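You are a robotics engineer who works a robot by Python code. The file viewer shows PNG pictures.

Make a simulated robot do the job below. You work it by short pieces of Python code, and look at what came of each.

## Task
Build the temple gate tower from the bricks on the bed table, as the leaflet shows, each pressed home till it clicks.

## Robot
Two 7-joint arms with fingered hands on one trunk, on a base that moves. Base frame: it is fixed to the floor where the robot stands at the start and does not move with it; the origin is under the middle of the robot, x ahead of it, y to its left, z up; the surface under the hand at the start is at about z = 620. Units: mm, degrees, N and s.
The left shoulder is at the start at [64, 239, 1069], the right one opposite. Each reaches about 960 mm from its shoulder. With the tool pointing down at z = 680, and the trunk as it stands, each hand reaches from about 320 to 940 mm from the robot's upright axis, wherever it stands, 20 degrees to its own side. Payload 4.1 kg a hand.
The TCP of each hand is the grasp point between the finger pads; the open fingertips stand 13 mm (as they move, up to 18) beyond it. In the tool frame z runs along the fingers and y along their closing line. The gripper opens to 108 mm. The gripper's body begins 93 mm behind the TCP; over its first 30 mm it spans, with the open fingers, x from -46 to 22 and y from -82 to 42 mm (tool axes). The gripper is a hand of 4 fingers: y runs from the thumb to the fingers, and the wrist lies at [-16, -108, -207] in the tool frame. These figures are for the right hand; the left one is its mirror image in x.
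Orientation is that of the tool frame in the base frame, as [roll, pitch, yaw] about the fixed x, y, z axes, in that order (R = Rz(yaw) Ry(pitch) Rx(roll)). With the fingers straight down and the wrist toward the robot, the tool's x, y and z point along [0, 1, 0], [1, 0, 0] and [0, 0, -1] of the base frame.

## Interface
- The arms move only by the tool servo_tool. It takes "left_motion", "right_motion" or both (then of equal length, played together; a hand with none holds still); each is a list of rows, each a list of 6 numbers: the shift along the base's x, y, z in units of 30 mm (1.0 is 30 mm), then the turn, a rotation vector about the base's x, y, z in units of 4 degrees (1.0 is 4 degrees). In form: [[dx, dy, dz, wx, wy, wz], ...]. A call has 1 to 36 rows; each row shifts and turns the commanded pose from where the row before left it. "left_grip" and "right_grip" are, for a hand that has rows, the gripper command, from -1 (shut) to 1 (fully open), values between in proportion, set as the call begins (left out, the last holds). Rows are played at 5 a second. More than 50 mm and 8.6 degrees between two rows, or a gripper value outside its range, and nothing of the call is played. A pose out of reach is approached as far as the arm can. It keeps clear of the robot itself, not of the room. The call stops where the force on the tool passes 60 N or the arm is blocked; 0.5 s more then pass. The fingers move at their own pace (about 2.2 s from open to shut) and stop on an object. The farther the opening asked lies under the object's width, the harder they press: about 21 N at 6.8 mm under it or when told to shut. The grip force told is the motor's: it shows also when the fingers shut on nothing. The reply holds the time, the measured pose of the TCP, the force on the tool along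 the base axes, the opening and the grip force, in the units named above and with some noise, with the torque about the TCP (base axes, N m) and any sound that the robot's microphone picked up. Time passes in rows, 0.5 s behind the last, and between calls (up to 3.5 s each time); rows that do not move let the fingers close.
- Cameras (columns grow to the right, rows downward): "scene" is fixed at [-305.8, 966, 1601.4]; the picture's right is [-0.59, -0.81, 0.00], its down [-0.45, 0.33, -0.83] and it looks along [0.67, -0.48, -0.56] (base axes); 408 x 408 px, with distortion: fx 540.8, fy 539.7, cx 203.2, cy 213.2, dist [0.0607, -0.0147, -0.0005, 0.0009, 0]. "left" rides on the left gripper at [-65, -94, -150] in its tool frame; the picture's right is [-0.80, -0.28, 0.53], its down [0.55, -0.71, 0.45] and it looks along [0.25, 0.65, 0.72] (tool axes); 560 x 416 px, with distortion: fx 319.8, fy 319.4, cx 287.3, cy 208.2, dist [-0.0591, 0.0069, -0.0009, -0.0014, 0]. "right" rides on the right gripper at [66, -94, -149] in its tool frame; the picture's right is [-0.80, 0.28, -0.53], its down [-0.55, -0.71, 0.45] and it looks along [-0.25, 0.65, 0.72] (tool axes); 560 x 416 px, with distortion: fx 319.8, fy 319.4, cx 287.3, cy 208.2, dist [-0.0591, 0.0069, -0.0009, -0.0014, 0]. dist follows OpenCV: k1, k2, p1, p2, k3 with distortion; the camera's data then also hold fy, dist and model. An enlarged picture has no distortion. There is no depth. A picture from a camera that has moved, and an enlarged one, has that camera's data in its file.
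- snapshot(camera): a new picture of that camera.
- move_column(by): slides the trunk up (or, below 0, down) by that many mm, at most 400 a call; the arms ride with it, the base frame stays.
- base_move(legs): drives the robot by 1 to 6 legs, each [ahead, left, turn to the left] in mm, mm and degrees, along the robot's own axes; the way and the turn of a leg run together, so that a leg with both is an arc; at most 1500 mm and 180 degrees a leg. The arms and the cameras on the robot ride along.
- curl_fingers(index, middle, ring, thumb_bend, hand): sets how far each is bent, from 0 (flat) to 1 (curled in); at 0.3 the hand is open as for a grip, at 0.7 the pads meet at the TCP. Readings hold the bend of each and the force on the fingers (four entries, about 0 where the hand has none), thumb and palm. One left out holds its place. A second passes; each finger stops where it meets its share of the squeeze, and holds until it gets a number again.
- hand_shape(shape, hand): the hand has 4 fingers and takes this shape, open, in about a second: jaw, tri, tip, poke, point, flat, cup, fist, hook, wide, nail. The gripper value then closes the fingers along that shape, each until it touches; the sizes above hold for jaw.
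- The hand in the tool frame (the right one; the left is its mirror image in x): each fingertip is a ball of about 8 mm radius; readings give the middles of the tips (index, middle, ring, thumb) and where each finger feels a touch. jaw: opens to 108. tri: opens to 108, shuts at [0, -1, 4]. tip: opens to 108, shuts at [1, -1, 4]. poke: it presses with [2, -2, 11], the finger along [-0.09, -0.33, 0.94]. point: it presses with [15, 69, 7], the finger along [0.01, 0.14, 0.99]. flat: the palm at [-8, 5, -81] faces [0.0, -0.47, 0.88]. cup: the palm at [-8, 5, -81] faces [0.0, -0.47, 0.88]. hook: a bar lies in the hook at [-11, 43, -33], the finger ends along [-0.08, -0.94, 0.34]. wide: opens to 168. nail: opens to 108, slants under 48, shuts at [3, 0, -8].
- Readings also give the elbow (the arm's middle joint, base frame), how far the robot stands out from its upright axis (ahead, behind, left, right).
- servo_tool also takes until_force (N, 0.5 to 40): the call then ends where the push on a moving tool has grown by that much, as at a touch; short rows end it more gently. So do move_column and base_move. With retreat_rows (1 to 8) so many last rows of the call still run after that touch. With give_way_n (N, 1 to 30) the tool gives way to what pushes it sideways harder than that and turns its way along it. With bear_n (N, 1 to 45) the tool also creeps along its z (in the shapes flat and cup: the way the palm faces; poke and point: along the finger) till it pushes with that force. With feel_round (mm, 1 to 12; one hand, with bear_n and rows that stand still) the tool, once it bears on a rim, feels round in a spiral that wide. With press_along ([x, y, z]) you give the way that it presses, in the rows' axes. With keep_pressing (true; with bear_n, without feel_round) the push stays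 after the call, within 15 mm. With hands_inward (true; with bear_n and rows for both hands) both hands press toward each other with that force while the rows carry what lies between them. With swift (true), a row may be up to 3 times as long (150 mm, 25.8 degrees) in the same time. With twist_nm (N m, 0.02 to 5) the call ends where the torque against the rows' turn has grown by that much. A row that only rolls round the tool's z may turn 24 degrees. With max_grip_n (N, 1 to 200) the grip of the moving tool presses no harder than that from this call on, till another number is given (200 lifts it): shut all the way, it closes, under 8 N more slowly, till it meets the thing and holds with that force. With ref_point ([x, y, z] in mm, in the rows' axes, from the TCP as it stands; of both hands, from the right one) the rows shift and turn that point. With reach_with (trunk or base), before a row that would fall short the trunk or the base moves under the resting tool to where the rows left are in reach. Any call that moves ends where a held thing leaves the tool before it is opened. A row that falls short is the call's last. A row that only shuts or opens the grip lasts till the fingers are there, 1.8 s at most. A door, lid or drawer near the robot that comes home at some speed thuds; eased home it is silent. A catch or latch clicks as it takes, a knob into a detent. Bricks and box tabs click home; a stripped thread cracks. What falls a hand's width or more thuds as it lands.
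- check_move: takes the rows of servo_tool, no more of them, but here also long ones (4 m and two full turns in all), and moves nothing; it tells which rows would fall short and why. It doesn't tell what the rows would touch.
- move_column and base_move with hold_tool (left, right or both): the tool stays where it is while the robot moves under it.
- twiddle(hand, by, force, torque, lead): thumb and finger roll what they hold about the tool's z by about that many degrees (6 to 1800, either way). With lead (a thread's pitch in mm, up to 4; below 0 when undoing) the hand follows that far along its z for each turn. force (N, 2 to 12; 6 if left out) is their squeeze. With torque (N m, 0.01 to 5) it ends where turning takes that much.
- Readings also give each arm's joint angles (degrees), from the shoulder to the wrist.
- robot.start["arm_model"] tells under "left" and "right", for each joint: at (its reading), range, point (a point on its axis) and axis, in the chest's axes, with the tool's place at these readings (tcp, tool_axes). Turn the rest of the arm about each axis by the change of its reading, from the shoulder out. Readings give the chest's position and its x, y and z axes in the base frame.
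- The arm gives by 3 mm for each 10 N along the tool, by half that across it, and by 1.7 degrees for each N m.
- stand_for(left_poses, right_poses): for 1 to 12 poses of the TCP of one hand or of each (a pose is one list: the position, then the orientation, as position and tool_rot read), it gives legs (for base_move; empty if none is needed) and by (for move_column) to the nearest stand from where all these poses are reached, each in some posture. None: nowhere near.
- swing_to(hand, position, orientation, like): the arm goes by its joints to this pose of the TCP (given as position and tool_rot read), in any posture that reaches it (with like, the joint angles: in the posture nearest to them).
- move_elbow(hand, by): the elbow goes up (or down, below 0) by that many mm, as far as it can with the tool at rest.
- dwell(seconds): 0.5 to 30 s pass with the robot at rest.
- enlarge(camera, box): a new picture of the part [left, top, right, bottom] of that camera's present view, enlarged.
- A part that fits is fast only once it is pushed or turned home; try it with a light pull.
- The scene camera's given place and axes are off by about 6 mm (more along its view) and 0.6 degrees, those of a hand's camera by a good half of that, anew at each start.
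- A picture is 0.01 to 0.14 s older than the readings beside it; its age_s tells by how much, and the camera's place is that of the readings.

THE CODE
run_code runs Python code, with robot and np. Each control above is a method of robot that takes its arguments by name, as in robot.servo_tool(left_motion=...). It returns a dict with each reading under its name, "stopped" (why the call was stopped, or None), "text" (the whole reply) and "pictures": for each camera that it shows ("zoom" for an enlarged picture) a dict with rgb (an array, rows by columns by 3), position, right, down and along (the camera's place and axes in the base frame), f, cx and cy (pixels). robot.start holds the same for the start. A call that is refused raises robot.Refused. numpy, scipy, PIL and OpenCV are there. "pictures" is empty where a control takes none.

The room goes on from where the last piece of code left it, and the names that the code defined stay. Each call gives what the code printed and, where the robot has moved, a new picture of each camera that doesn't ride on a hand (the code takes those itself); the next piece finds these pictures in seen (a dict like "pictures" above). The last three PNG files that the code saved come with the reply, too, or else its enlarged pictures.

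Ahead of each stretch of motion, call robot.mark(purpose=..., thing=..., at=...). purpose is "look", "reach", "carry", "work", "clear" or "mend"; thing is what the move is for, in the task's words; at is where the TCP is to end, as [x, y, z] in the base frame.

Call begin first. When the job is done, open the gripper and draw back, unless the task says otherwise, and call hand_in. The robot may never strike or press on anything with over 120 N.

Request:
begin()

```text
The code runs in /workdir/runs/start0.
t: 0.0
left_position: [403.7, 539.8, 999.7]
left_tool_rot: [-179.8, 0.0, 90.0]
left_ft_force: [-0.4, -0.1, 0.0]
left_moment: [0.03, 0.02, -0.01]
left_finger_gap: 107.6
left_grip_force: 0.1
left_shape: jaw
left_bend: [0.3, 0.3, 0.3, 0.3]
left_finger forces: [0.1, 0.1, 0.0, 0.0, 0.1, 0.0]
left_fingertips: [[-9.2, 60.8, 3.9], [10.0, 60.0, 3.7], [27.8, 62.1, 0.3], [6.9, -61.6, 2.3]]
left_joint angles: [-16.0, 74.6, 51.4, 132.1, 84.6, -93.2, 26.4]
left_elbow: [32.5, 614.0, 995.3]
right_position: [657.7, 82.9, 1013.4]
right_tool_rot: [-179.9, 0.1, 90.0]
right_ft_force: [-1.4, -0.2, 0.0]
right_moment: [0.03, -0.02, 0.02]
right_finger_gap: 107.8
right_grip_force: 0.1
right_shape: jaw
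right_bend: [0.3, 0.3, 0.3, 0.3]
right_finger forces: [0.0, 0.1, 0.0, 0.0, 0.1, 0.0]
right_fingertips: [[9.0, 60.8, 3.7], [-9.8, 61.7, 4.2], [-28.7, 61.9, 0.1], [-6.9, -62.1, 2.2]]
right_joint angles: [98.9, 28.2, -62.8, 77.9, -115.8, 90.4, -112.4]
right_elbow: [463.8, -254.1, 1179.4]
trunk travel left (down, up): [-575.0, 365.0]
robot x, y, heading: [2.4, 1.6, -0.1]
stands out: [740.0, 289.0, 689.0, 323.0]
chest position: [2.8, 2.5, 1067.8]
chest axes: [[1.0, 0.0, -0.0033], [0.0, 1.0, -0.0023], [0.0033, 0.0023, 1.0]]
at 0 s; pictures: scene
```

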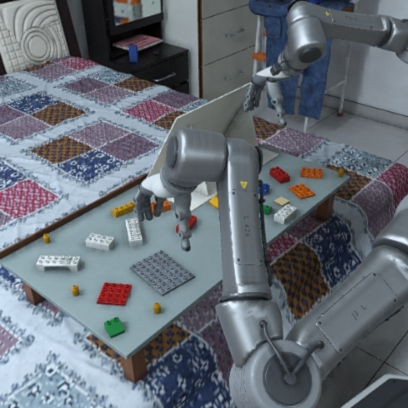

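```python
import numpy as np, cv2
from PIL import Image
def save(p,name,scale=1):
    im=Image.fromarray(np.asarray(p['rgb']).astype(np.uint8))
    if scale!=1: im=im.resize((int(im.width*scale),int(im.height*scale)),Image.LANCZOS)
    im.save(name)
print(robot.start.keys())
pl=robot.snapshot(camera='left'); pr=robot.snapshot(camera='right')
print(pl.keys())
L0=pl['pictures']['left']; R0=pr['pictures']['right']
for p in (L0,R0,robot.start['pictures']['scene']):
    print({k:v for k,v in p.items() if k!='rgb'})
save(L0,'l0.png',2); save(R0,'r0.png',2); save(robot.start['pictures']['scene'],'s0.png',2.5)
print(robot.start['arm_model'])
```

```text
dict_keys(['stopped', 'text', 't', 'left_position', 'left_tool_rot', 'left_ft_force', 'left_moment', 'left_finger_gap', 'left_grip_force', 'left_shape', 'left_bend', 'left_finger forces', 'left_fingertips', 'left_joint angles', 'left_elbow', 'right_position', 'right_tool_rot', 'right_ft_force', 'right_moment', 'right_finger_gap', 'right_grip_force', 'right_shape', 'right_bend', 'right_finger forces', 'right_fingertips', 'right_joint angles', 'right_elbow', 'trunk travel left (down, up)', 'robot x, y, heading', 'stands out', 'chest position', 'chest axes', 'pictures', 'arm_model'])
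dict_keys(['stopped', 'text', 'taken', 'pictures'])
{'position': array([ 311. ,  475.6, 1150.5]), 'right': array([-0.2836, -0.7988, -0.5306]), 'down': array([-0.7056,  0.5485, -0.4487]), 'along': array([ 0.6495,  0.2471, -0.7191]), 'f': 319.8, 'cx': 287.3, 'cy': 208.2, 'fy': 319.4, 'dist': array([-0.0591,  0.0069, -0.0009, -0.0014,  0.    ]), 'model': 'radial', 'age_s': 0.041}
{'position': array([ 564.4,  150.1, 1162.2]), 'right': array([ 0.2854, -0.7963,  0.5334]), 'down': array([-0.7062, -0.5509, -0.4447]), 'along': array([ 0.648 , -0.2498, -0.7196]), 'f': 319.8, 'cx': 287.3, 'cy': 208.2, 'fy': 319.4, 'dist': array([-0.0591,  0.0069, -0.0009, -0.0014,  0.    ]), 'model': 'radial', 'age_s': 0.039}
{'position': array([-305.8,  966. , 1601.4]), 'right': array([-0.5854, -0.8107,  0.    ]), 'down': array([-0.4544,  0.3281, -0.8282]), 'along': array([ 0.6714, -0.4848, -0.5605]), 'f': 540.8, 'cx': 203.2, 'cy': 213.2, 'fy': 539.7, 'dist': array([ 0.0607, -0.0147, -0.0005,  0.0009,  0.    ]), 'model': 'radial', 'age_s': 0.042}
{'left': {'at': [-15.99, 74.59, 51.41, 132.05, 84.59, -93.22, 26.36], 'range': [[-66.0, 170.0], [-23.0, 147.0], [-147.0, 147.0], [2.0, 144.0], [-164.0, 164.0], [-115.0, 115.0], [-172.0, 172.0]], 'point': [[66.5, 163.2, 0.9], [60.5, 236.6, 1.8], [43.6, 346.7, -26.2], [28.6, 611.9, -73.7], [113.1, 592.9, -5.6], [288.2, 551.2, 143.6], [321.6, 551.4, 99.8]], 'axis': [[0.001, -0.9547, -0.2977], [0.9622, 0.082, -0.2599], [0.1476, -0.9585, 0.2441], [0.6092, -0.1063, -0.7859], [-0.6774, 0.4455, -0.5854], [-0.3531, -0.895, -0.2725], [-0.6062, -0.0029, 0.7953]], 'slides': [False, False, False, False, False, False, False], 'tcp': [397.6, 535.8, -62.8], 'tool_axes': [[0.0, 1.0, 0.0037], [1.0, 0.0, 0.0055], [0.0055, 0.0037, -1.0]]}, 'right': {'at': [98.89, 28.24, -62.8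, 77.89, -115.83, 90.42, -112.36], 'range': [[-66.0, 170.0], [-23.0, 147.0], [-147.0, 147.0], [2.0, 144.0], [-164.0, 164.0], [-115.0, 115.0], [-172.0, 172.0]], 'point': [[66.5, -168.1, 0.1], [87.9, -234.3, 24.0], [199.2, -250.2, 47.5], [462.0, -256.7, 108.6], [522.7, -169.8, 138.9], [541.7, 62.5, 156.2], [575.1, 62.7, 112.5]], 'axis': [[-0.001, -0.956, 0.2933], [0.1576, -0.2898, -0.944], [0.969, -0.1387, 0.2044], [-0.2271, -0.1751, 0.958], [0.2982, 0.924, 0.2396], [-0.7355, 0.3824, -0.5593], [0.6062, 0.0027, -0.7953]], 'slides': [False, False, False, False, False, False, False], 'tcp': [651.1, 79.4, -50.1], 'tool_axes': [[0.0001, 1.0, 0.0035], [1.0, -0.0001, 0.0054], [0.0054, 0.0035, -1.0]]}}
at 0 s; pictures: l0.png, r0.png, s0.png
```

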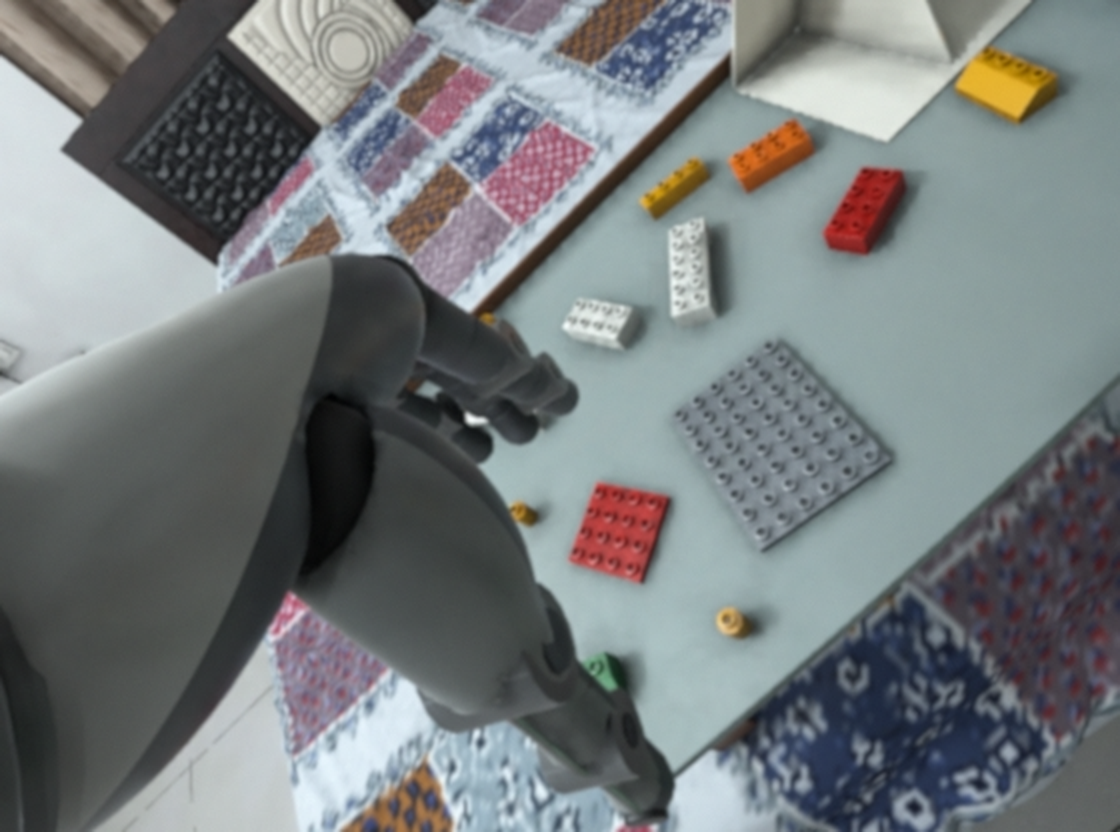

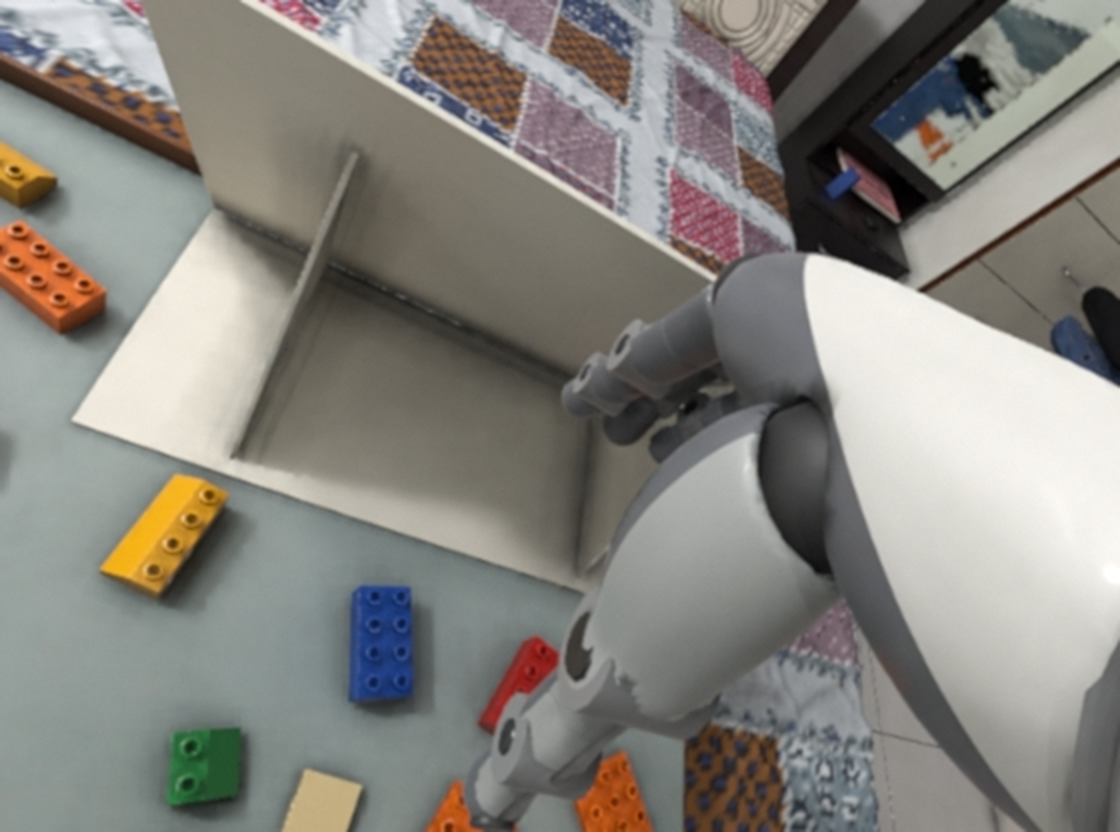

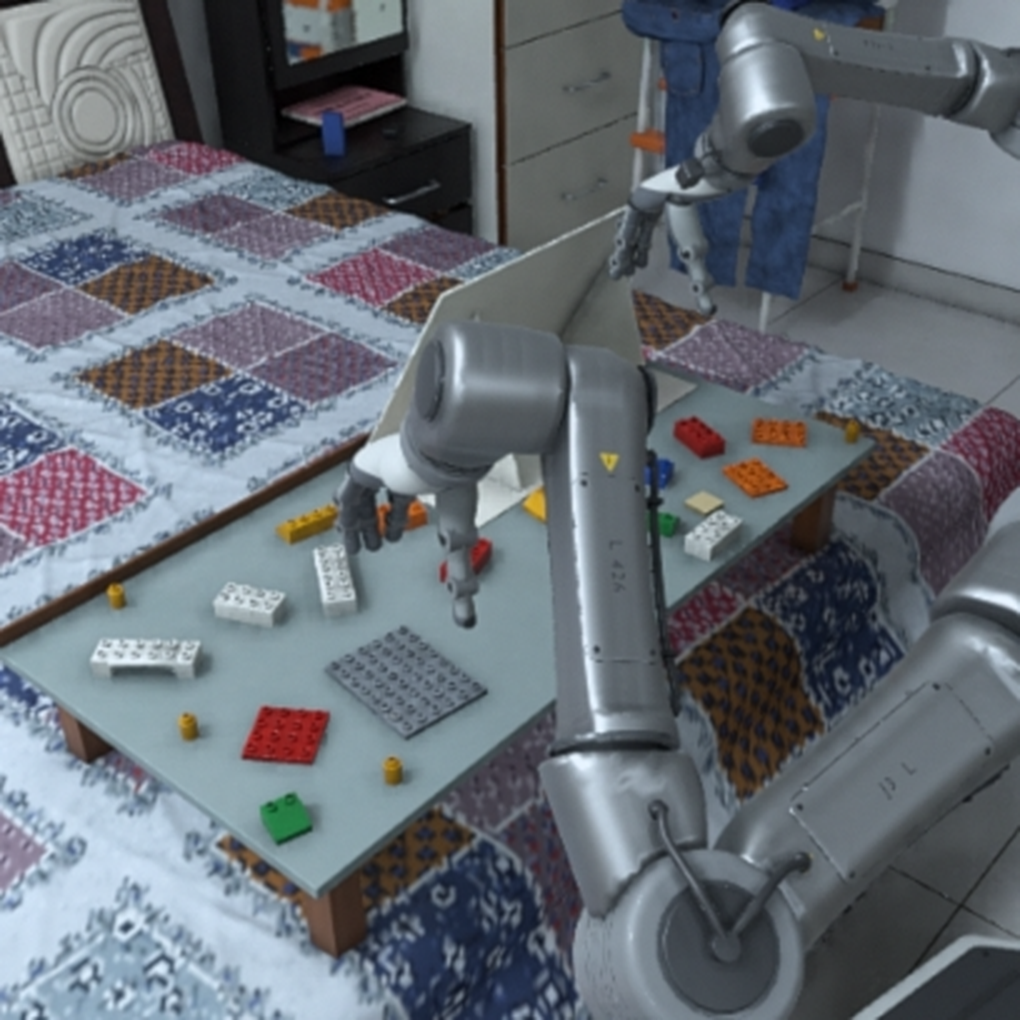

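```python
def zoom(cam,box,name=None):
    r=robot.enlarge(camera=cam,box=list(box))
    p=r['pictures']['zoom']
    if name: save(p,name)
    return p
z1=zoom('scene',[130,60,290,220],'z1.png')
z2=zoom('scene',[0,190,200,390],'z2.png')
z3=zoom('scene',[230,130,370,270],'z3.png')
print(z1['rgb'].shape,{k:v for k,v in z1.items() if k!='rgb'})
```

```text
(408, 408, 3) {'position': array([-305.8,  966. , 1601.4]), 'right': array([-0.5854, -0.8107,  0.    ]), 'down': array([-0.4544,  0.3281, -0.8282]), 'along': array([ 0.6714, -0.4848, -0.5605]), 'f': 1380.9, 'cx': 186.7, 'cy': 390.2, 'age_s': 0.042}
at 0 s; pictures: z1.png, z2.png, z3.png
```

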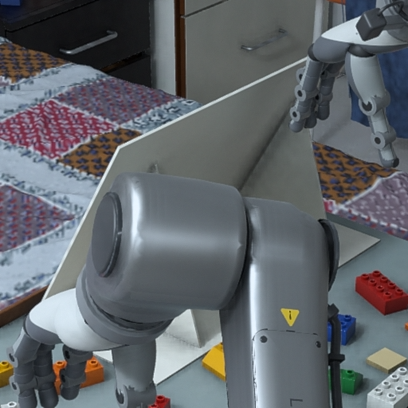

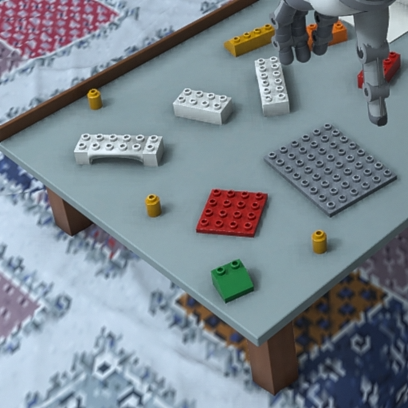

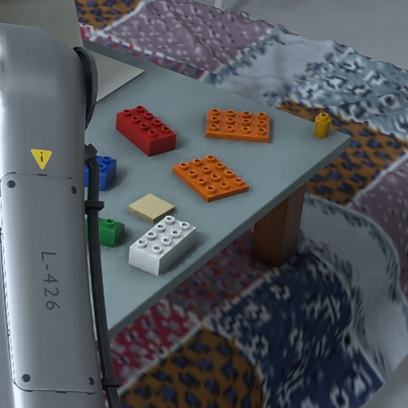

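```python
from scipy.spatial.transform import Rotation as Rot
def Kd(p):
    K=np.array([[p['f'],0,p['cx']],[0,p.get('fy',p['f']),p['cy']],[0,0,1.]])
    d=np.array(p['dist'],float) if 'dist' in p and p['dist'] is not None else np.zeros(5)
    return K,d
def Rc(p):
    M=np.array([p['right'],p['down'],p['along']],float).T
    u,s,vt=np.linalg.svd(M); return u@vt
def ray(p,uv):
    K,d=Kd(p)
    n=cv2.undistortPoints(np.array(uv,float).reshape(-1,1,2),K,d).reshape(-1,2)
    v=np.c_[n,np.ones(len(n))]@Rc(p).T
    return v/np.linalg.norm(v,axis=1,keepdims=True)
def onz(p,uv,z):
    v=ray(p,uv); o=np.array(p['position'],float)
    t=(z-o[2])/v[:,2]
    return (o+v*t[:,None]).squeeze()
def proj(p,P):
    K,d=Kd(p); P=np.array(P,float).reshape(-1,3)
    c=(P-np.array(p['position']))@Rc(p)
    uv,_=cv2.projectPoints(c,np.zeros(3),np.zeros(3),K,d)
    return uv.reshape(-1,2).squeeze()
def tri(obs):
    A=np.zeros((3,3));b=np.zeros(3)
    for p,uv in obs:
        v=ray(p,uv)[0];M=np.eye(3)-np.outer(v,v);A+=M;b+=M@np.array(p['position'])
    X=np.linalg.solve(A,b)
    return X,[np.round(proj(p,X)-uv,1) for p,uv in obs]
np.set_printoptions(precision=1,suppress=True,linewidth=150)
S0=robot.start['pictures']['scene']
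s=lambda u,v:np.array([u,v])/2.5
h=lambda u,v:np.array([u,v])/2
print('plate corner',tri([(S0,s(404,627)),(L0,h(775,340))]))
print('plate corner',tri([(S0,s(486,690)),(L0,h(892,458))]))
print('plate corner',tri([(S0,s(407,735)),(L0,h(762,549))]))
print('plate corner',tri([(S0,s(326,668)),(L0,h(672,413))]))
print('stand foot corner',tri([(S0,s(477,526)),(L0,h(888,140)),(R0,h(73,420))]))
print('stand foot corner',tri([(L0,h(737,93)),(R0,h(215,208))]))
print('table', onz(S0,[s(318,893),s(0,655),s(874,440),s(640,358)],620))
print('stand foot', onz(R0,[h(73,420),h(215,208),h(585,595),h(235,457),h(578,572)],622))
print('stand foot', onz(S0,[s(697,385),s(368,440)],622))
print('top corner left', ray(S0,s(443,293)), 'right', ray(S0,s(627,207)))
for z in (800,820,840,860,880,900):
    print(z,onz(S0,[s(443,293),s(627,207)],z).ravel(), onz(R0,[h(245,0),h(715,275)],z).ravel())
```

```text
plate corner (array([585.7, 445.4, 796.2]), [array([0.1, 0.1]), array([-0.2, -0.1])])
plate corner (array([471.9, 431.8, 790.3]), [array([-0.9, -0.3]), array([2.1, 0.5])])
plate corner (array([464.8, 521.2, 789. ]), [array([-0.8, -0.4]), array([1.7, 0.8])])
plate corner (array([588.8, 531.1, 785.9]), [array([-0.3, -0.3]), array([0.5, 0.3])])
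stand foot corner (array([701.3, 281.8, 780.5]), [array([-0.5,  2. ]), array([ 1.7, -4. ]), array([-1.3, -1.6])])
stand foot corner (array([888.7, 326.5, 766.3]), [array([-0.1, -0. ]), array([-0. ,  0.1])])
table [[ 489.8  608.6  620. ]
 [1006.6  729.5  620. ]
 [ 755.9 -447.7  620. ]
 [1151.8 -346.7  620. ]]
stand foot [[ 757.2  333.5  622. ]
 [1007.1  391.   622. ]
 [ 857.9 -119.9  622. ]
 [ 798.3  225.   622. ]
 [ 876.4 -104.4  622. ]]
stand foot [[1027.2 -355.1  622. ]
 [1179.1  142.1  622. ]]
top corner left [[ 0.8 -0.5 -0.4]] right [[ 0.7 -0.6 -0.3]]
800 [1206.2  -11.1  800.  1312.3 -442.1  800. ] [1065.3  432.3  800.  1189.9  -68.3  800. ]
820 [1168.5   13.3  820.  1271.9 -406.9  820. ] [1037.7  416.8  820.  1155.4  -56.2  820. ]
840 [1130.8   37.7  840.  1231.6 -371.8  840. ] [1010.   401.2  840.  1120.8  -44.2  840. ]
860 [1093.    62.1  860.  1191.2 -336.6  860. ] [ 982.3  385.6  860.  1086.3  -32.1  860. ]
880 [1055.3   86.5  880.  1150.8 -301.5  880. ] [ 954.7  370.   880.  1051.8  -20.   880. ]
900 [1017.6  110.9  900.  1110.4 -266.4  900. ] [ 927.   354.4  900.  1017.2   -8.   900. ]
at 0 s; pictures: none, as the robot has not moved
```

```python
ZT=780
print('table', onz(S0,[s(318,893),s(0,655),s(874,440),s(640,358)],ZT))
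print('stand foot', onz(R0,[h(73,420),h(215,208),h(585,595),h(235,457),h(578,572)],ZT))
print('stand foot L', onz(L0,[h(888,140),h(737,93)],ZT))
print('stand foot S', onz(S0,[s(697,385),s(368,440),s(477,526)],ZT))
for z in (940,960,980,1000,1020,1040,1060):
    print(z,onz(S0,[s(443,293),s(627,207)],z).ravel(), onz(R0,[h(245,0),h(715,275)],z).ravel())
zl=zoom('left',[300,60,540,300],'z1.png')
zr=zoom('right',[0,200,300,416],'z2.png')
zs=zoom('scene',[100,0,180,80],'z3.png')
print(zl['rgb'].shape,zr['rgb'].shape)
```

```text
table [[ 360.1  666.8  780. ]
 [ 792.6  768.   780. ]
 [ 582.8 -217.2  780. ]
 [ 914.1 -132.6  780. ]]
stand foot [[700.8 279.9 780. ]
 [877.6 320.5 780. ]
 [772.1 -40.9 780. ]
 [729.9 203.1 780. ]
 [785.2 -29.9 780. ]]
stand foot L [[696.8 288.  780. ]
 [867.8 331.8 780. ]]
stand foot S [[ 812.2 -142.   780. ]
 [ 939.5  275.   780. ]
 [ 709.1  274.9  780. ]]
940 [ 942.1  159.6  940.  1029.7 -196.1  940. ] [871.7 323.2 940.  948.1  16.1 940. ]
960 [ 904.4  184.   960.   989.3 -160.9  960. ] [844.  307.7 960.  913.6  28.2 960. ]
980 [ 866.6  208.4  980.   948.9 -125.8  980. ] [816.4 292.1 980.  879.1  40.2 980. ]
1000 [ 828.9  232.8 1000.   908.5  -90.7 1000. ] [ 788.7  276.5 1000.   844.5   52.3 1000. ]
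1020 [ 791.2  257.2 1020.   868.1  -55.5 1020. ] [ 761.1  260.9 1020.   810.    64.4 1020. ]
1040 [ 753.4  281.5 1040.   827.7  -20.4 1040. ] [ 733.4  245.3 1040.   775.4   76.4 1040. ]
1060 [ 715.7  305.9 1060.   787.4   14.8 1060. ] [ 705.7  229.7 1060.   740.9   88.5 1060. ]
(414, 560, 3) (414, 560, 3)
at 0 s; pictures: z1.png, z2.png, z3.png
```

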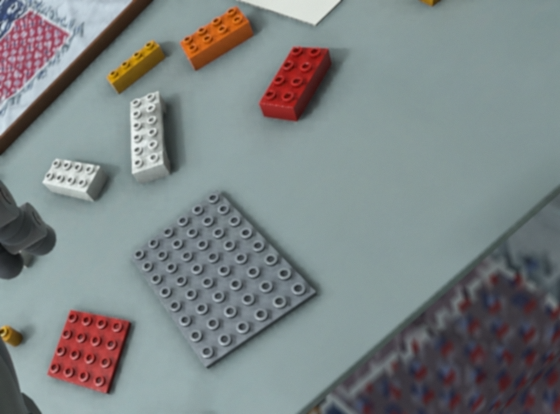

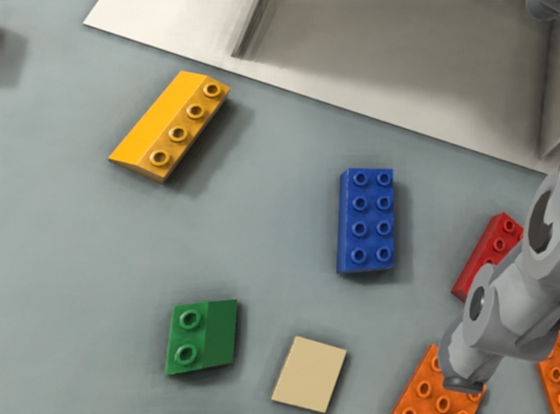

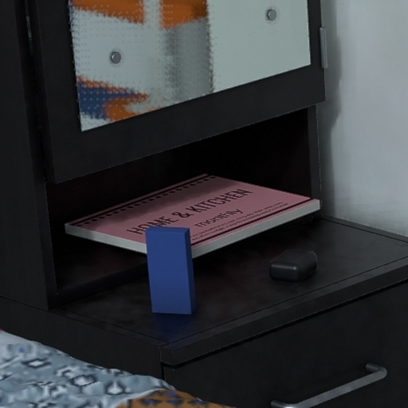

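```python
AM=robot.start['arm_model']
def fk(hand,q,chest_p=None,chest_R=None,joints=False):
    m=AM[hand]; R=np.eye(3); t=np.zeros(3); pts=[]
    for i in range(7):
        a=np.array(m['axis'][i]);a=a/np.linalg.norm(a); p=np.array(m['point'][i])
        pts.append(R@p+t)
        Ri=Rot.from_rotvec(a*np.radians(q[i]-m['at'][i])).as_matrix()
        t=t+R@(p-Ri@p); R=R@Ri
    P=R@np.array(m['tcp'])+t; Rt=R@np.array(m['tool_axes']).T
    if chest_p is not None:
        P=chest_R@P+chest_p; Rt=chest_R@Rt; pts=[chest_R@x+chest_p for x in pts]
    return (P,Rt,np.array(pts)) if joints else (P,Rt)
st=robot.start
cp=np.array(st['chest position']); cR=np.array(st['chest axes']).T
for hd in ('left','right'):
    print(fk(hd,st[hd+'_joint angles'],cp,cR,True))
print('bed edge',onz(S0,[s(1010,415),s(960,500),s(900,600),s(720,800),s(560,960),s(820,385),s(640,290)],620))
z1=zoom('scene',[200,140,408,348],'z1.png')
z2=zoom('scene',[100,250,258,408],'z2.png')
z3=zoom('left',[340,190,560,416],'z3.png')
```

```text
(array([ 400.2,  537.8, 1002.4]), array([[ 0.,  1.,  0.],
       [ 1., -0.,  0.],
       [ 0.,  0., -1.]]), array([[  69.3,  165.7, 1068.1],
       [  63.3,  239.1, 1068.9],
       [  46.3,  349.1, 1040.7],
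       [  31.1,  614.2,  992.7],
       [ 115.9,  595.3, 1060.5],
       [ 291.5,  553.7, 1209.1],
       [ 324.7,  553.8, 1165.2]]))
(array([ 653.3,   82.3, 1015.3]), array([[-0.,  1.,  0.],
       [ 1.,  0.,  0.],
       [ 0.,  0., -1.]]), array([[  69.3, -165.6, 1068.1],
       [  90.8, -231.7, 1092.1],
       [ 202.2, -247.5, 1115.2],
       [ 465.2, -253.7, 1175.5],
       [ 525.9, -166.6, 1205.3],
       [ 544.7,   65.7, 1222. ],
       [ 578. ,   65.9, 1178.2]]))
bed edge [[ 689.  -663.3  620. ]
 [ 580.7 -417.4  620. ]
 [ 477.8 -180.   620. ]
 [ 359.2  224.7  620. ]
 [ 299.   473.   620. ]
 [ 918.8 -509.8  620. ]
 [1353.1 -518.   620. ]]
at 0 s; pictures: z1.png, z2.png, z3.png
```

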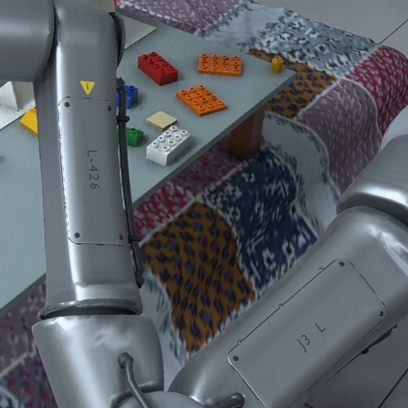

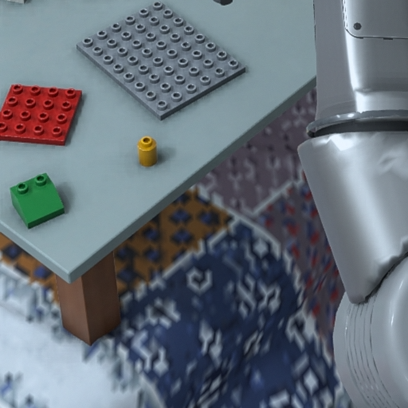

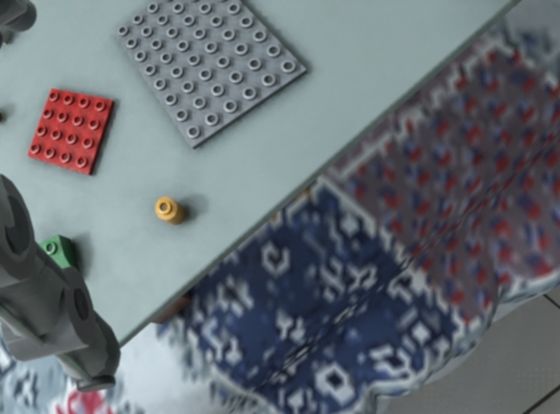

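```python
from scipy.optimize import minimize
th=np.radians(13.8); nT=np.array([np.cos(th),np.sin(th),0]); tT=np.array([-np.sin(th),np.cos(th),0]); ez=np.array([0,0,1.])
BL=np.array([875,323,782.]); upB=(-135*nT+265*ez)/297.4; nB=np.cross(upB,tT); nB*=np.sign(nB[2])
Bc=np.array([BL,BL-420*tT,BL-420*tT+297*upB,BL+297*upB]); Bm=Bc.mean(0)
print(Bc,nB)
CAM={'left':(np.array([-65,-94,-150.]),np.array([[-0.80,-0.28,0.53],[0.55,-0.71,0.45],[0.25,0.65,0.72]]).T),
     'right':(np.array([66,-94,-149.]),np.array([[-0.80,0.28,-0.53],[-0.55,-0.71,0.45],[-0.25,0.65,0.72]]).T)}
# better camera-in-tool from start pictures
def Rtool(rot): return Rot.from_euler('xyz',rot,degrees=True).as_matrix()
for hd,p in (('left',L0),('right',R0)):
    Rt=Rtool(st[hd+'_tool_rot']); CAM[hd]=(Rt.T@(np.array(p['position'])-st[hd+'_position']),Rt.T@Rc(p))
print(CAM)
def camat(hd,P,Rt):
    c,M=CAM[hd]; M=Rt@M
    return dict(position=P+Rt@c,right=M[:,0],down=M[:,1],along=M[:,2],f=319.8,fy=319.4,cx=287.3,cy=208.2,dist=L0['dist'])
maskL=np.array([(0,190),(165,128),(205,128),(290,195),(250,240),(290,330),(335,410),(215,360),(150,297),(75,416),(0,416)],np.int32)
free={}
m=np.ones((416,560),np.uint8); cv2.fillPoly(m,[maskL],0); 
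from scipy.ndimage import distance_transform_edt as edt, map_coordinates
PAD=600
def sdf(m):
    M=np.pad(m,PAD); return edt(M)-edt(1-M)
free['left']=sdf(m); free['right']=sdf(np.roll(m[:,::-1],14,axis=1))
gridB=np.array([BL-420*a*tT+297*b*upB for a in np.linspace(0,1,5) for b in np.linspace(0,1,4)])
handpts=np.array([[9,61,4],[-28,62,0],[-7,-61,2],[0,70,-50],[0,-70,-60],[0,0,-100],[0,-60,-150],[66,-94,-149.]])
def cost(x,hd,verbose=False):
    q=x[:7]; dz=x[7]*3
    P,Rt,J=fk(hd,q,cp+dz*ez,cR,True)
    cam=camat(hd,P,Rt)
    c=(gridB-cam['position'])@np.array([cam['right'],cam['down'],cam['along']]).T
    z=np.maximum(c[:,2],20); uv=np.c_[c[:,0]/z*320+287,c[:,1]/z*320+208]
    d=map_coordinates(free[hd],[np.clip(uv[:,1]+PAD,0,415+2*PAD),np.clip(uv[:,0]+PAD,0,559+2*PAD)],order=1)
    v=cam['position']-gridB; ang=np.degrees(np.arcsin((v@nB)/np.linalg.norm(v,axis=1)))
    hp=handpts*([-1,1,1] if hd=='left' else [1,1,1]); H=np.vstack([hp@Rt.T+P,J[3:],(J[3]+J[5])/2,(J[3]+3*J[5])/4])
    rel=H-BL; a=np.clip(-rel@tT,0,420); b=np.clip(rel@upB,0,297); cl=np.linalg.norm(H-(BL-a[:,None]*tT+b[:,None]*upB),axis=1)
    need=np.r_[np.full(8,70),np.full(6,130)]
    C=-ang.mean()-ang.min()+0.02*np.sum(np.maximum(8-d,0)**2)/4+0.02*np.sum(np.maximum(need-cl,0)**2)+0.0003*np.sum((q-st[hd+'_joint angles'])**2)+0.01*abs(dz)
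    if verbose: print(hd,'q',q,'dz',round(dz),'P',P,'rpy',Rot.from_matrix(Rt).as_euler('xyz',degrees=True),'cam',cam['position'],'ang',ang.min().round(),ang.mean().round(),'free',d.min().round(),'clear',cl.min().round(),'C',round(C,1))
    return C
rng=np.random.default_rng(0)
import time; t0=time.time()
res={}
for hd in ('left','right'):
    rg=np.array(AM[hd]['range']); bnd=[(a+8,b-8) for a,b in rg]; bnd[3]=(18,136); bnd+=[(0,120)]
    out=[]
    for k in range(8):
        x0=np.r_[np.clip([90,20,0,30,0,0,0]+rng.normal(size=7)*[15,15,60,10,90,70,90],[b[0] for b in bnd[:7]],[b[1] for b in bnd[:7]]),60]
        r=minimize(cost,x0,args=(hd,),bounds=bnd,method='L-BFGS-B',options=dict(maxiter=80))
        out.append((r.fun,r.x))
    out.sort(key=lambda a:a[0]); res[hd]=out
    for f,x in out[:4]: cost(x,hd,True)
print(time.time()-t0)
```

```text
[[ 875.   323.   782. ]
 [ 975.2  -84.9  782. ]
 [ 844.3 -117.  1046.6]
 [ 744.1  290.8 1046.6]] [0.9 0.2 0.5]
{'left': (array([ -64.2,  -93.2, -150.5]), array([[-0.8,  0.5,  0.2],
       [-0.3, -0.7,  0.7],
       [ 0.5,  0.5,  0.7]])), 'right': (array([  66.9,  -93.6, -148.8]), array([[-0.8, -0.6, -0.2],
       [ 0.3, -0.7,  0.6],
       [-0.5,  0.4,  0.7]]))}
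left q [  81.2   23.5  -16.8   27.    55.2 -105.5  115.9] dz 337 P [ 824.1  210.4 1239.5] rpy [-126.1   -6.9 -167.3] cam [ 890.9  293.7 1394.6] ang 23.0 33.0 free 5.0 clear 149.0 C -42.1
left q [  82.4   28.7  -22.1   28.4   51.8 -102.9   88.4] dz 360 P [ 824.4  279.3 1293. ] rpy [-134.6    5.1  170.8] cam [ 879.2  312.5 1470.1] ang 23.0 32.0 free 5.0 clear 213.0 C -41.3
left q [ 93.4  38.1   4.1  18.6  32.  -71.4 164. ] dz 360 P [ 933.6  486.6 1524.5] rpy [-93.4  -5.6 -94.9] cam [ 795.7  572.5 1619.7] ang 20.0 26.0 free -2.0 clear 474.0 C -25.6
left q [ 84.6  34.5 -91.2  20.7 -46.4  77.4 -59.1] dz 353 P [ 853.3  168.6 1235.7] rpy [-118.5   -8.6 -148.2] cam [ 880.4  288.8 1378. ] ang 22.0 32.0 free 2.0 clear 143.0 C -21.3
right q [  93.9   12.3  -41.1   18.  -111.5   87.2  -70.8] dz 360 P [ 810.8   75.2 1331.2] rpy [-130.6  -10.8    1.7] cam [ 846.7   24.1 1508.6] ang 18.0 24.0 free 6.0 clear 233.0 C -36.2
right q [ 101.8   18.2  -47.9   18.  -115.9   90.4 -105.7] dz 360 P [ 816.2   -2.7 1410.6] rpy [-153.4  -15.9   35.9] cam [ 819.7   20.8 1597.1] ang 17.0 22.0 free 4.0 clear 330.0 C -34.2
right q [ 111.1   22.9  -41.8   26.9 -104.5   76.7 -135.7] dz 360 P [ 777.6   84.8 1626.8] rpy [-178.1  -33.7   85.7] cam [ 687.1   63.  1790.2] ang 13.0 16.0 free -14.0 clear 564.0 C -19.2
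right q [106.6   6.9  13.9  24.4  21.3 -83.8  34.8] dz 271 P [ 840.    20.4 1466.8] rpy [-175.4  -32.7   87.1] cam [ 757.4   -3.3 1634.1] ang 14.0 17.0 free -18.0 clear 409.0 C 2.9
8.80119800567627
at 0 s; pictures: none, as the robot has not moved
```

```python
def cost2(x,hd,verbose=False):
    q=x[:7]; dz=x[7]*3
    P,Rt,J=fk(hd,q,cp+dz*ez,cR,True)
    cam=camat(hd,P,Rt)
    c=(gridB-cam['position'])@np.array([cam['right'],cam['down'],cam['along']]).T
    z=np.maximum(c[:,2],20); uv=np.c_[c[:,0]/z*320+287,c[:,1]/z*320+208]
    d=map_coordinates(free[hd],[np.clip(uv[:,1]+PAD,0,415+2*PAD),np.clip(uv[:,0]+PAD,0,559+2*PAD)],order=1)
    v=cam['position']-gridB; D=np.linalg.norm(v,axis=1); pd=np.maximum(v@nB,10); mmpx=D*D/pd/1920; ang=np.degrees(np.arcsin(pd/D))
    hp=handpts*([-1,1,1] if hd=='left' else [1,1,1]); H=np.vstack([hp@Rt.T+P,J[3:],(J[3]+J[5])/2,(J[3]+3*J[5])/4])
    rel=H-BL; a=np.clip(-rel@tT,0,420); b=np.clip(rel@upB,0,297); cl=np.linalg.norm(H-(BL-a[:,None]*tT+b[:,None]*upB),axis=1)
    need=np.r_[np.full(8,90),np.full(6,150)]
    C=60*(mmpx.mean()+0.3*mmpx.max())-0.5*ang.mean()+0.02*np.sum(np.maximum(12-d,0)**2)/4+0.02*np.sum(np.maximum(need-cl,0)**2)+0.0002*np.sum((q-st[hd+'_joint angles'])**2)
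    if verbose: print(hd,'q',q,'dz',round(dz),'P',P,'rpy',Rot.from_matrix(Rt).as_euler('xyz',degrees=True),'cam',cam['position'],'ang',ang.min().round(),ang.mean().round(),'mmpx',mmpx.mean().round(2),mmpx.max().round(2),'free',d.min().round(),'clear',cl.min().round(),'C',round(C,1))
    return C
hd='left'
rg=np.array(AM[hd]['range']); bnd=[(a+6,b-6) for a,b in rg]; bnd[3]=(16,136); bnd+=[(0,118)]
out=[]
for k in range(14):
    x0=res['left'][0][1]+rng.normal(size=8)*[5,10,30,5,40,10,30,20]*(k>0)
    x0=np.clip(x0,[b[0] for b in bnd],[b[1] for b in bnd])
    r=minimize(cost2,x0,args=(hd,),bounds=bnd,method='L-BFGS-B',options=dict(maxiter=150))
    out.append((r.fun,r.x))
out.sort(key=lambda a:a[0])
for f,x in out[:6]: cost2(x,hd,True)
xl=out[0][1]
q0=np.array(st['left_joint angles'])
for a in np.linspace(0,1,7):
    P,Rt,J=fk('left',q0+(xl[:7]-q0)*a,cp+xl[7]*3*ez,cR,True); print(P,J[3],J[5])
P,Rt=fk('left',xl[:7],cp+xl[7]*3*ez,cR); print(proj(camat('left',P,Rt),Bc))
```

```text
left q [  82.5   17.   -25.2   23.8   61.1 -100.1  128. ] dz 313 P [ 827.9  129.1 1178.4] rpy [-128.3  -10.2 -160.7] cam [ 895.4  216.6 1330.9] ang 23.0 34.0 mmpx 0.47 0.85 free 8.0 clear 89.0 C 35.3
left q [  82.5   17.   -25.2   23.8   61.1 -100.1  128. ] dz 313 P [ 827.9  129.1 1178.4] rpy [-128.3  -10.2 -160.7] cam [ 895.4  216.6 1330.9] ang 23.0 34.0 mmpx 0.47 0.85 free 8.0 clear 89.0 C 35.3
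left q [  82.5   17.   -25.2   23.8   61.1 -100.1  128. ] dz 313 P [ 827.9  129.1 1178.4] rpy [-128.3  -10.2 -160.7] cam [ 895.4  216.6 1330.9] ang 23.0 34.0 mmpx 0.47 0.85 free 8.0 clear 89.0 C 35.3
left q [  82.5   17.   -25.3   23.8   61.1 -100.1  128. ] dz 313 P [ 827.9  129.1 1178.4] rpy [-128.3  -10.2 -160.7] cam [ 895.4  216.6 1330.9] ang 23.0 34.0 mmpx 0.47 0.85 free 8.0 clear 89.0 C 35.3
left q [  82.5   17.   -25.2   23.8   61.1 -100.1  128. ] dz 313 P [ 827.9  129.1 1178.4] rpy [-128.3  -10.2 -160.7] cam [ 895.4  216.6 1330.9] ang 23.0 34.0 mmpx 0.47 0.85 free 8.0 clear 89.0 C 35.3
left q [ 82.7  16.3 -25.3  23.7  60.5 -98.2 130.7] dz 313 P [ 835.9  122.6 1178.6] rpy [-128.2   -9.2 -158. ] cam [ 896.7  212.5 1332.5] ang 23.0 34.0 mmpx 0.47 0.84 free 7.0 clear 89.0 C 35.3
[ 400.2  537.8 1315.4] [  31.1  614.2 1305.6] [ 291.5  553.7 1522.1]
[ 475.2  572.  1272.5] [  95.9  594.6 1237.3] [ 353.9  644.7 1459.1]
[ 575.3  550.7 1212.4] [ 187.5  555.9 1195.7] [ 457.4  671.8 1374.4]
[ 683.   466.  1162.2] [ 289.4  496.7 1190.8] [ 587.2  620.7 1309.5]
[ 768.4  338.9 1138.5] [ 382.3  418.5 1224.6] [ 707.8  506.1 1290.8]
[ 814.2  212.8 1143.2] [ 448.1  325.9 1290.2] [ 788.1  362.4 1321.4]
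[ 827.9  129.1 1178.4] [ 474.2  226.  1374.3] [ 817.   226.1 1391.2]
[[343.9  13.1]
 [458.6 240.7]
 [393.2 385.5]
 [186.6  53.2]]
at 0 s; pictures: none, as the robot has not moved
```

```python
xl=res['left'][0][1]; ql=xl[:7]
P,Rt=fk('left',ql,cp+337*ez,cR); rpy=Rot.from_matrix(Rt).as_euler('xyz',degrees=True)
for a in np.linspace(0,1,7):
    P_,Rt_,J=fk('left',q0+(ql-q0)*a,cp+337*ez,cR,True); print(P_,J[3],J[5])
robot.mark(purpose='look',thing='leaflet',at=[float(v) for v in P])
r=robot.move_column(by=337); print(r['text'])
r=robot.swing_to(hand='left',position=[float(v) for v in P],orientation=[float(v) for v in rpy],like=[float(v) for v in ql]); print(r['text'])
L1=robot.snapshot(camera='left')['pictures']['left']; save(L1,'l1.png',2)
R1=robot.snapshot(camera='right')['pictures']['right']; save(R1,'r1.png',2)
```

```text
[ 400.2  537.8 1339.4] [  31.1  614.2 1329.7] [ 291.5  553.7 1546.1]
[ 469.7  581.1 1308.8] [  94.4  597.5 1268.5] [ 346.5  643.5 1497.9]
[ 560.7  576.6 1258.9] [ 181.6  564.7 1231.8] [ 438.2  681.4 1428.6]
[ 662.5  515.5 1214.9] [ 279.   514.  1228.3] [ 557.9  653.  1372.9]
[ 750.4  411.6 1194.8] [ 369.9  446.2 1260.1] [ 677.5  565.  1355.9]
[ 804.9  297.9 1203. ] [ 438.5  364.4 1322.7] [ 767.2  441.6 1384. ]
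[ 824.1  210.4 1239.8] [ 472.5  273.9 1405.3] [ 810.3  313.2 1449.6]
t: 4.7
left_position: [405.0, 539.9, 1336.4]
left_tool_rot: [-179.8, 0.1, 90.0]
left_ft_force: [-0.8, 0.4, -0.2]
left_moment: [0.01, -0.01, -0.03]
left_finger_gap: 107.6
left_grip_force: 0.0
left_shape: jaw
left_bend: [0.3, 0.3, 0.3, 0.3]
left_finger forces: [0.0, 0.0, 0.0, 0.1, 0.0, 0.0]
left_fingertips: [[-9.2, 60.8, 3.9], [10.0, 60.0, 3.7], [27.8, 62.1, 0.3], [6.9, -61.6, 2.3]]
left_joint angles: [-16.1, 74.8, 51.6, 132.0, 84.9, -93.3, 26.4]
left_elbow: [31.2, 614.3, 1329.4]
right_position: [658.6, 84.5, 1350.7]
right_tool_rot: [-179.9, 0.1, 90.0]
right_ft_force: [-1.0, 0.4, 0.3]
right_moment: [0.03, 0.0, 0.02]
right_finger_gap: 107.8
right_grip_force: 0.0
right_shape: jaw
right_bend: [0.3, 0.3, 0.3, 0.3]
right_finger forces: [0.0, 0.0, 0.1, 0.0, 0.0, 0.0]
right_fingertips: [[9.0, 60.8, 3.7], [-9.8, 61.7, 4.2], [-28.7, 61.9, 0.1], [-6.9, -62.1, 2.2]]
right_joint angles: [99.2, 28.4, -62.9, 77.9, -115.5, 90.5, -112.4]
right_elbow: [465.3, -253.8, 1512.2]
trunk travel left (down, up): [-912.0, 28.0]
robot x, y, heading: [2.4, 1.6, -0.1]
stands out: [740.0, 289.0, 690.0, 323.0]
chest position: [4.2, 3.8, 1403.8]
chest axes: [[1.0, 0.0, -0.0034], [0.0, 1.0, -0.0024], [0.0034, 0.0024, 1.0]]
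t: 8.5
left_position: [829.8, 212.5, 1240.2]
left_tool_rot: [-126.1, -7.1, -167.3]
left_ft_force: [-0.4, 0.8, 0.2]
left_moment: [-0.02, 0.02, 0.02]
left_finger_gap: 107.9
left_grip_force: 0.1
left_shape: jaw
left_bend: [0.3, 0.3, 0.3, 0.3]
left_finger forces: [0.0, 0.0, 0.0, 0.1, 0.0, 0.0]
left_fingertips: [[-9.2, 60.8, 3.9], [10.2, 62.1, 2.9], [27.8, 62.1, 0.3], [6.9, -61.6, 2.3]]
left_joint angles: [79.7, 22.9, -11.5, 30.5, 50.4, -107.8, 116.6]
left_elbow: [469.7, 276.4, 1396.0]
right_position: [658.5, 84.3, 1351.1]
right_tool_rot: [-179.9, 0.1, 90.0]
right_ft_force: [-0.1, 0.4, 0.1]
right_moment: [-0.03, 0.0, 0.01]
right_finger_gap: 107.8
right_grip_force: 0.0
right_shape: jaw
right_bend: [0.3, 0.3, 0.3, 0.3]
right_finger forces: [0.0, 0.0, 0.0, 0.0, 0.1, 0.0]
right_fingertips: [[9.0, 60.8, 3.7], [-9.8, 61.7, 4.2], [-28.7, 61.9, 0.1], [-6.9, -62.1, 2.2]]
right_joint angles: [99.2, 28.3, -63.0, 78.5, -115.6, 90.7, -111.8]
right_elbow: [465.4, -251.5, 1514.1]
trunk travel left (down, up): [-912.0, 28.0]
robot x, y, heading: [2.4, 1.6, -0.1]
stands out: [918.0, 289.0, 368.0, 323.0]
chest position: [8.0, 1.3, 1404.8]
chest axes: [[1.0, -0.0001, -0.0056], [0.0001, 1.0, -0.001], [0.0056, 0.001, 1.0]]
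at 8 s; pictures: scene, l1.png, r1.png
```

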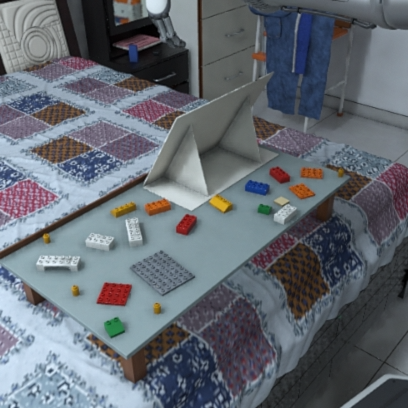

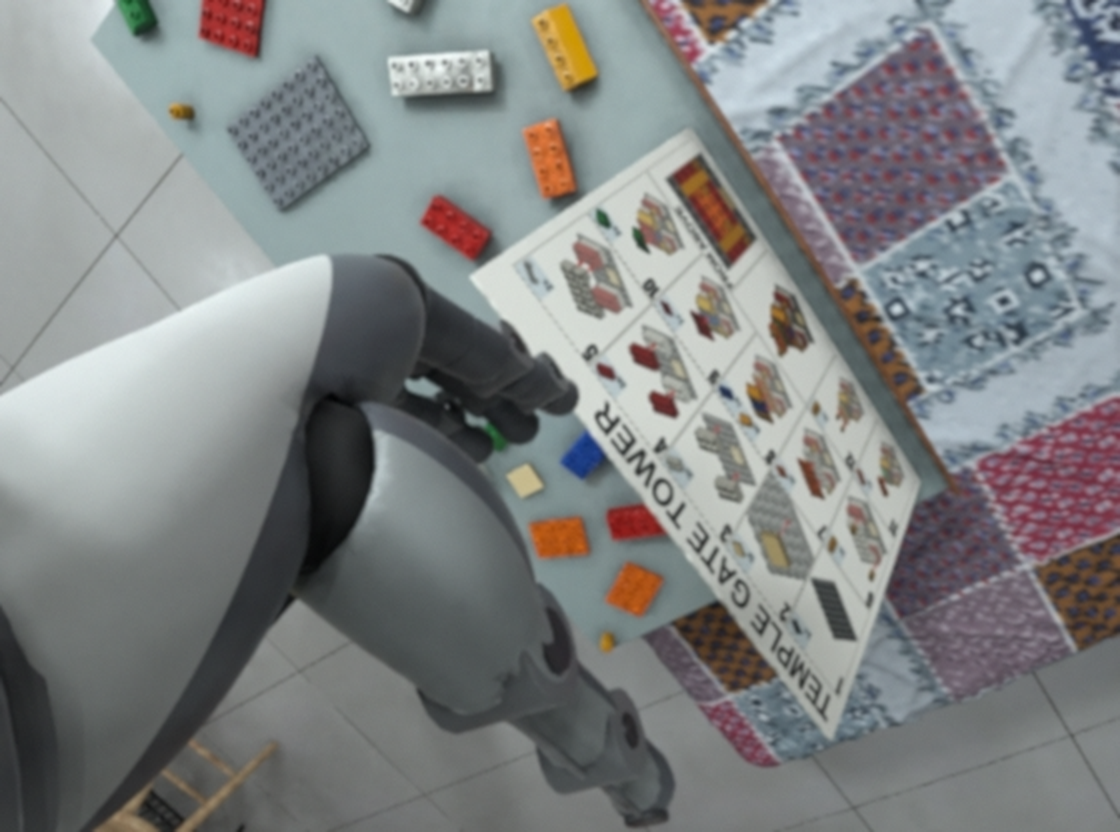

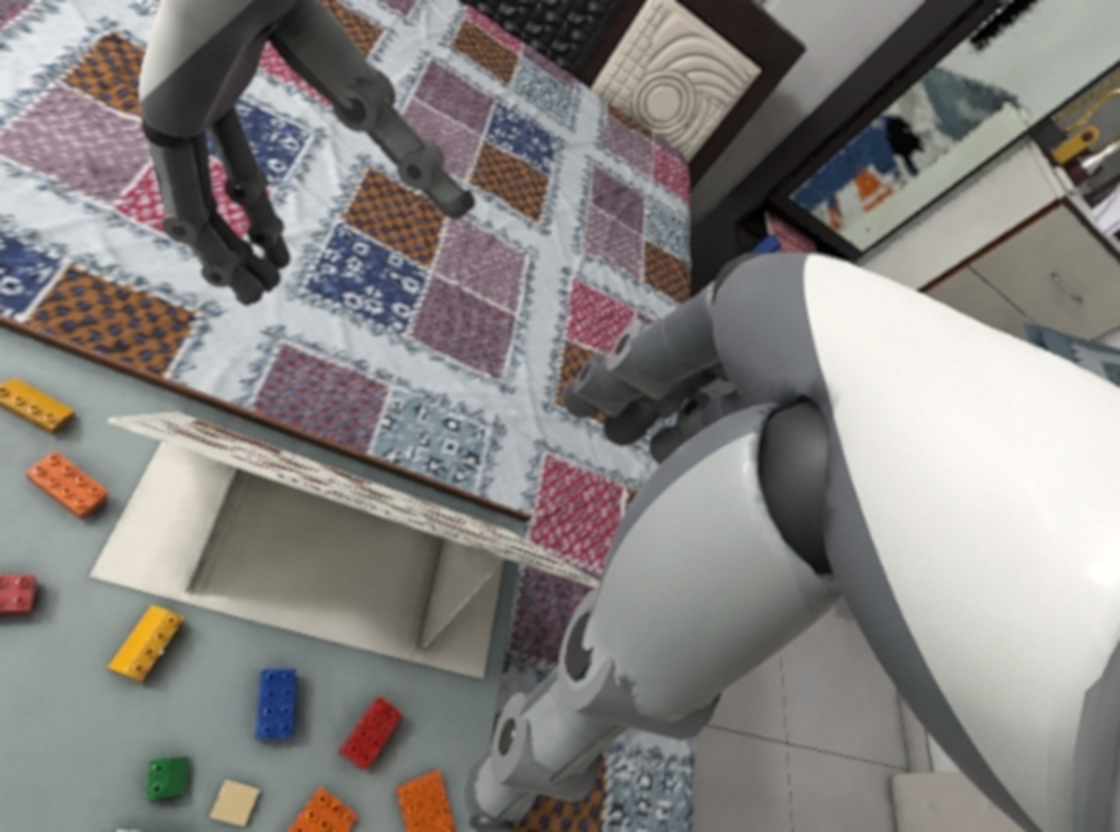

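```python
import pickle
S1=seen['scene']
cor=[h(831,738),h(470,277),h(690,127),h(921,482)]  # TL,TR,BR,BL of the sheet
rays_=ray(L1,cor)@Rc(L1); n_=rays_[:,:2]/rays_[:,2:]
SW,SH=420,297
Hs=cv2.getPerspectiveTransform(np.float32([[0,0],[SW,0],[SW,SH],[0,SH]]),np.float32(n_))
tiles=[]
for x0_ in range(225,470,62):
    for y0_ in range(55,372,46):
        box=[x0_,y0_,x0_+93,y0_+69]
        if box[3]>416: continue
        c=np.array([x0_+46,y0_+34.])
        if cv2.pointPolygonTest(np.float32(cor).reshape(-1,1,2),tuple(c),True)<-35: continue
        tiles.append(zoom('left',box))
print(len(tiles),tiles[0]['rgb'].shape,tiles[0]['f'])
def rectify(x0,y0,x1,y1,k,tl=None):
    tl=tl or tiles
    X,Y=np.meshgrid(np.arange(x0,x1,1/k),np.arange(y0,y1,1/k))
    n=cv2.perspectiveTransform(np.float32(np.dstack([X,Y])),Hs)
    acc=np.zeros(X.shape+(3,));W=np.zeros(X.shape)
    for t in tl:
        u=(n[...,0]*t['f']+t['cx']).astype(np.float32);v=(n[...,1]*t['f']+t['cy']).astype(np.float32)
        hh,ww=t['rgb'].shape[:2]
        w=np.clip(np.minimum(np.minimum(u-2,ww-3-u),np.minimum(v-2,hh-3-v)),0,40)
        if w.max()<=0: continue
        acc+=cv2.remap(np.asarray(t['rgb']).astype(np.float32),u,v,cv2.INTER_CUBIC)*w[...,None];W+=w
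    return np.clip(acc/np.maximum(W,1e-6)[...,None],0,255).astype(np.uint8)
Image.fromarray(rectify(0,0,420,297,3.6)).save('leaf.png')
```

```text
21 (414, 560, 3) 1865.1
at 8 s; pictures: leaf.png
```

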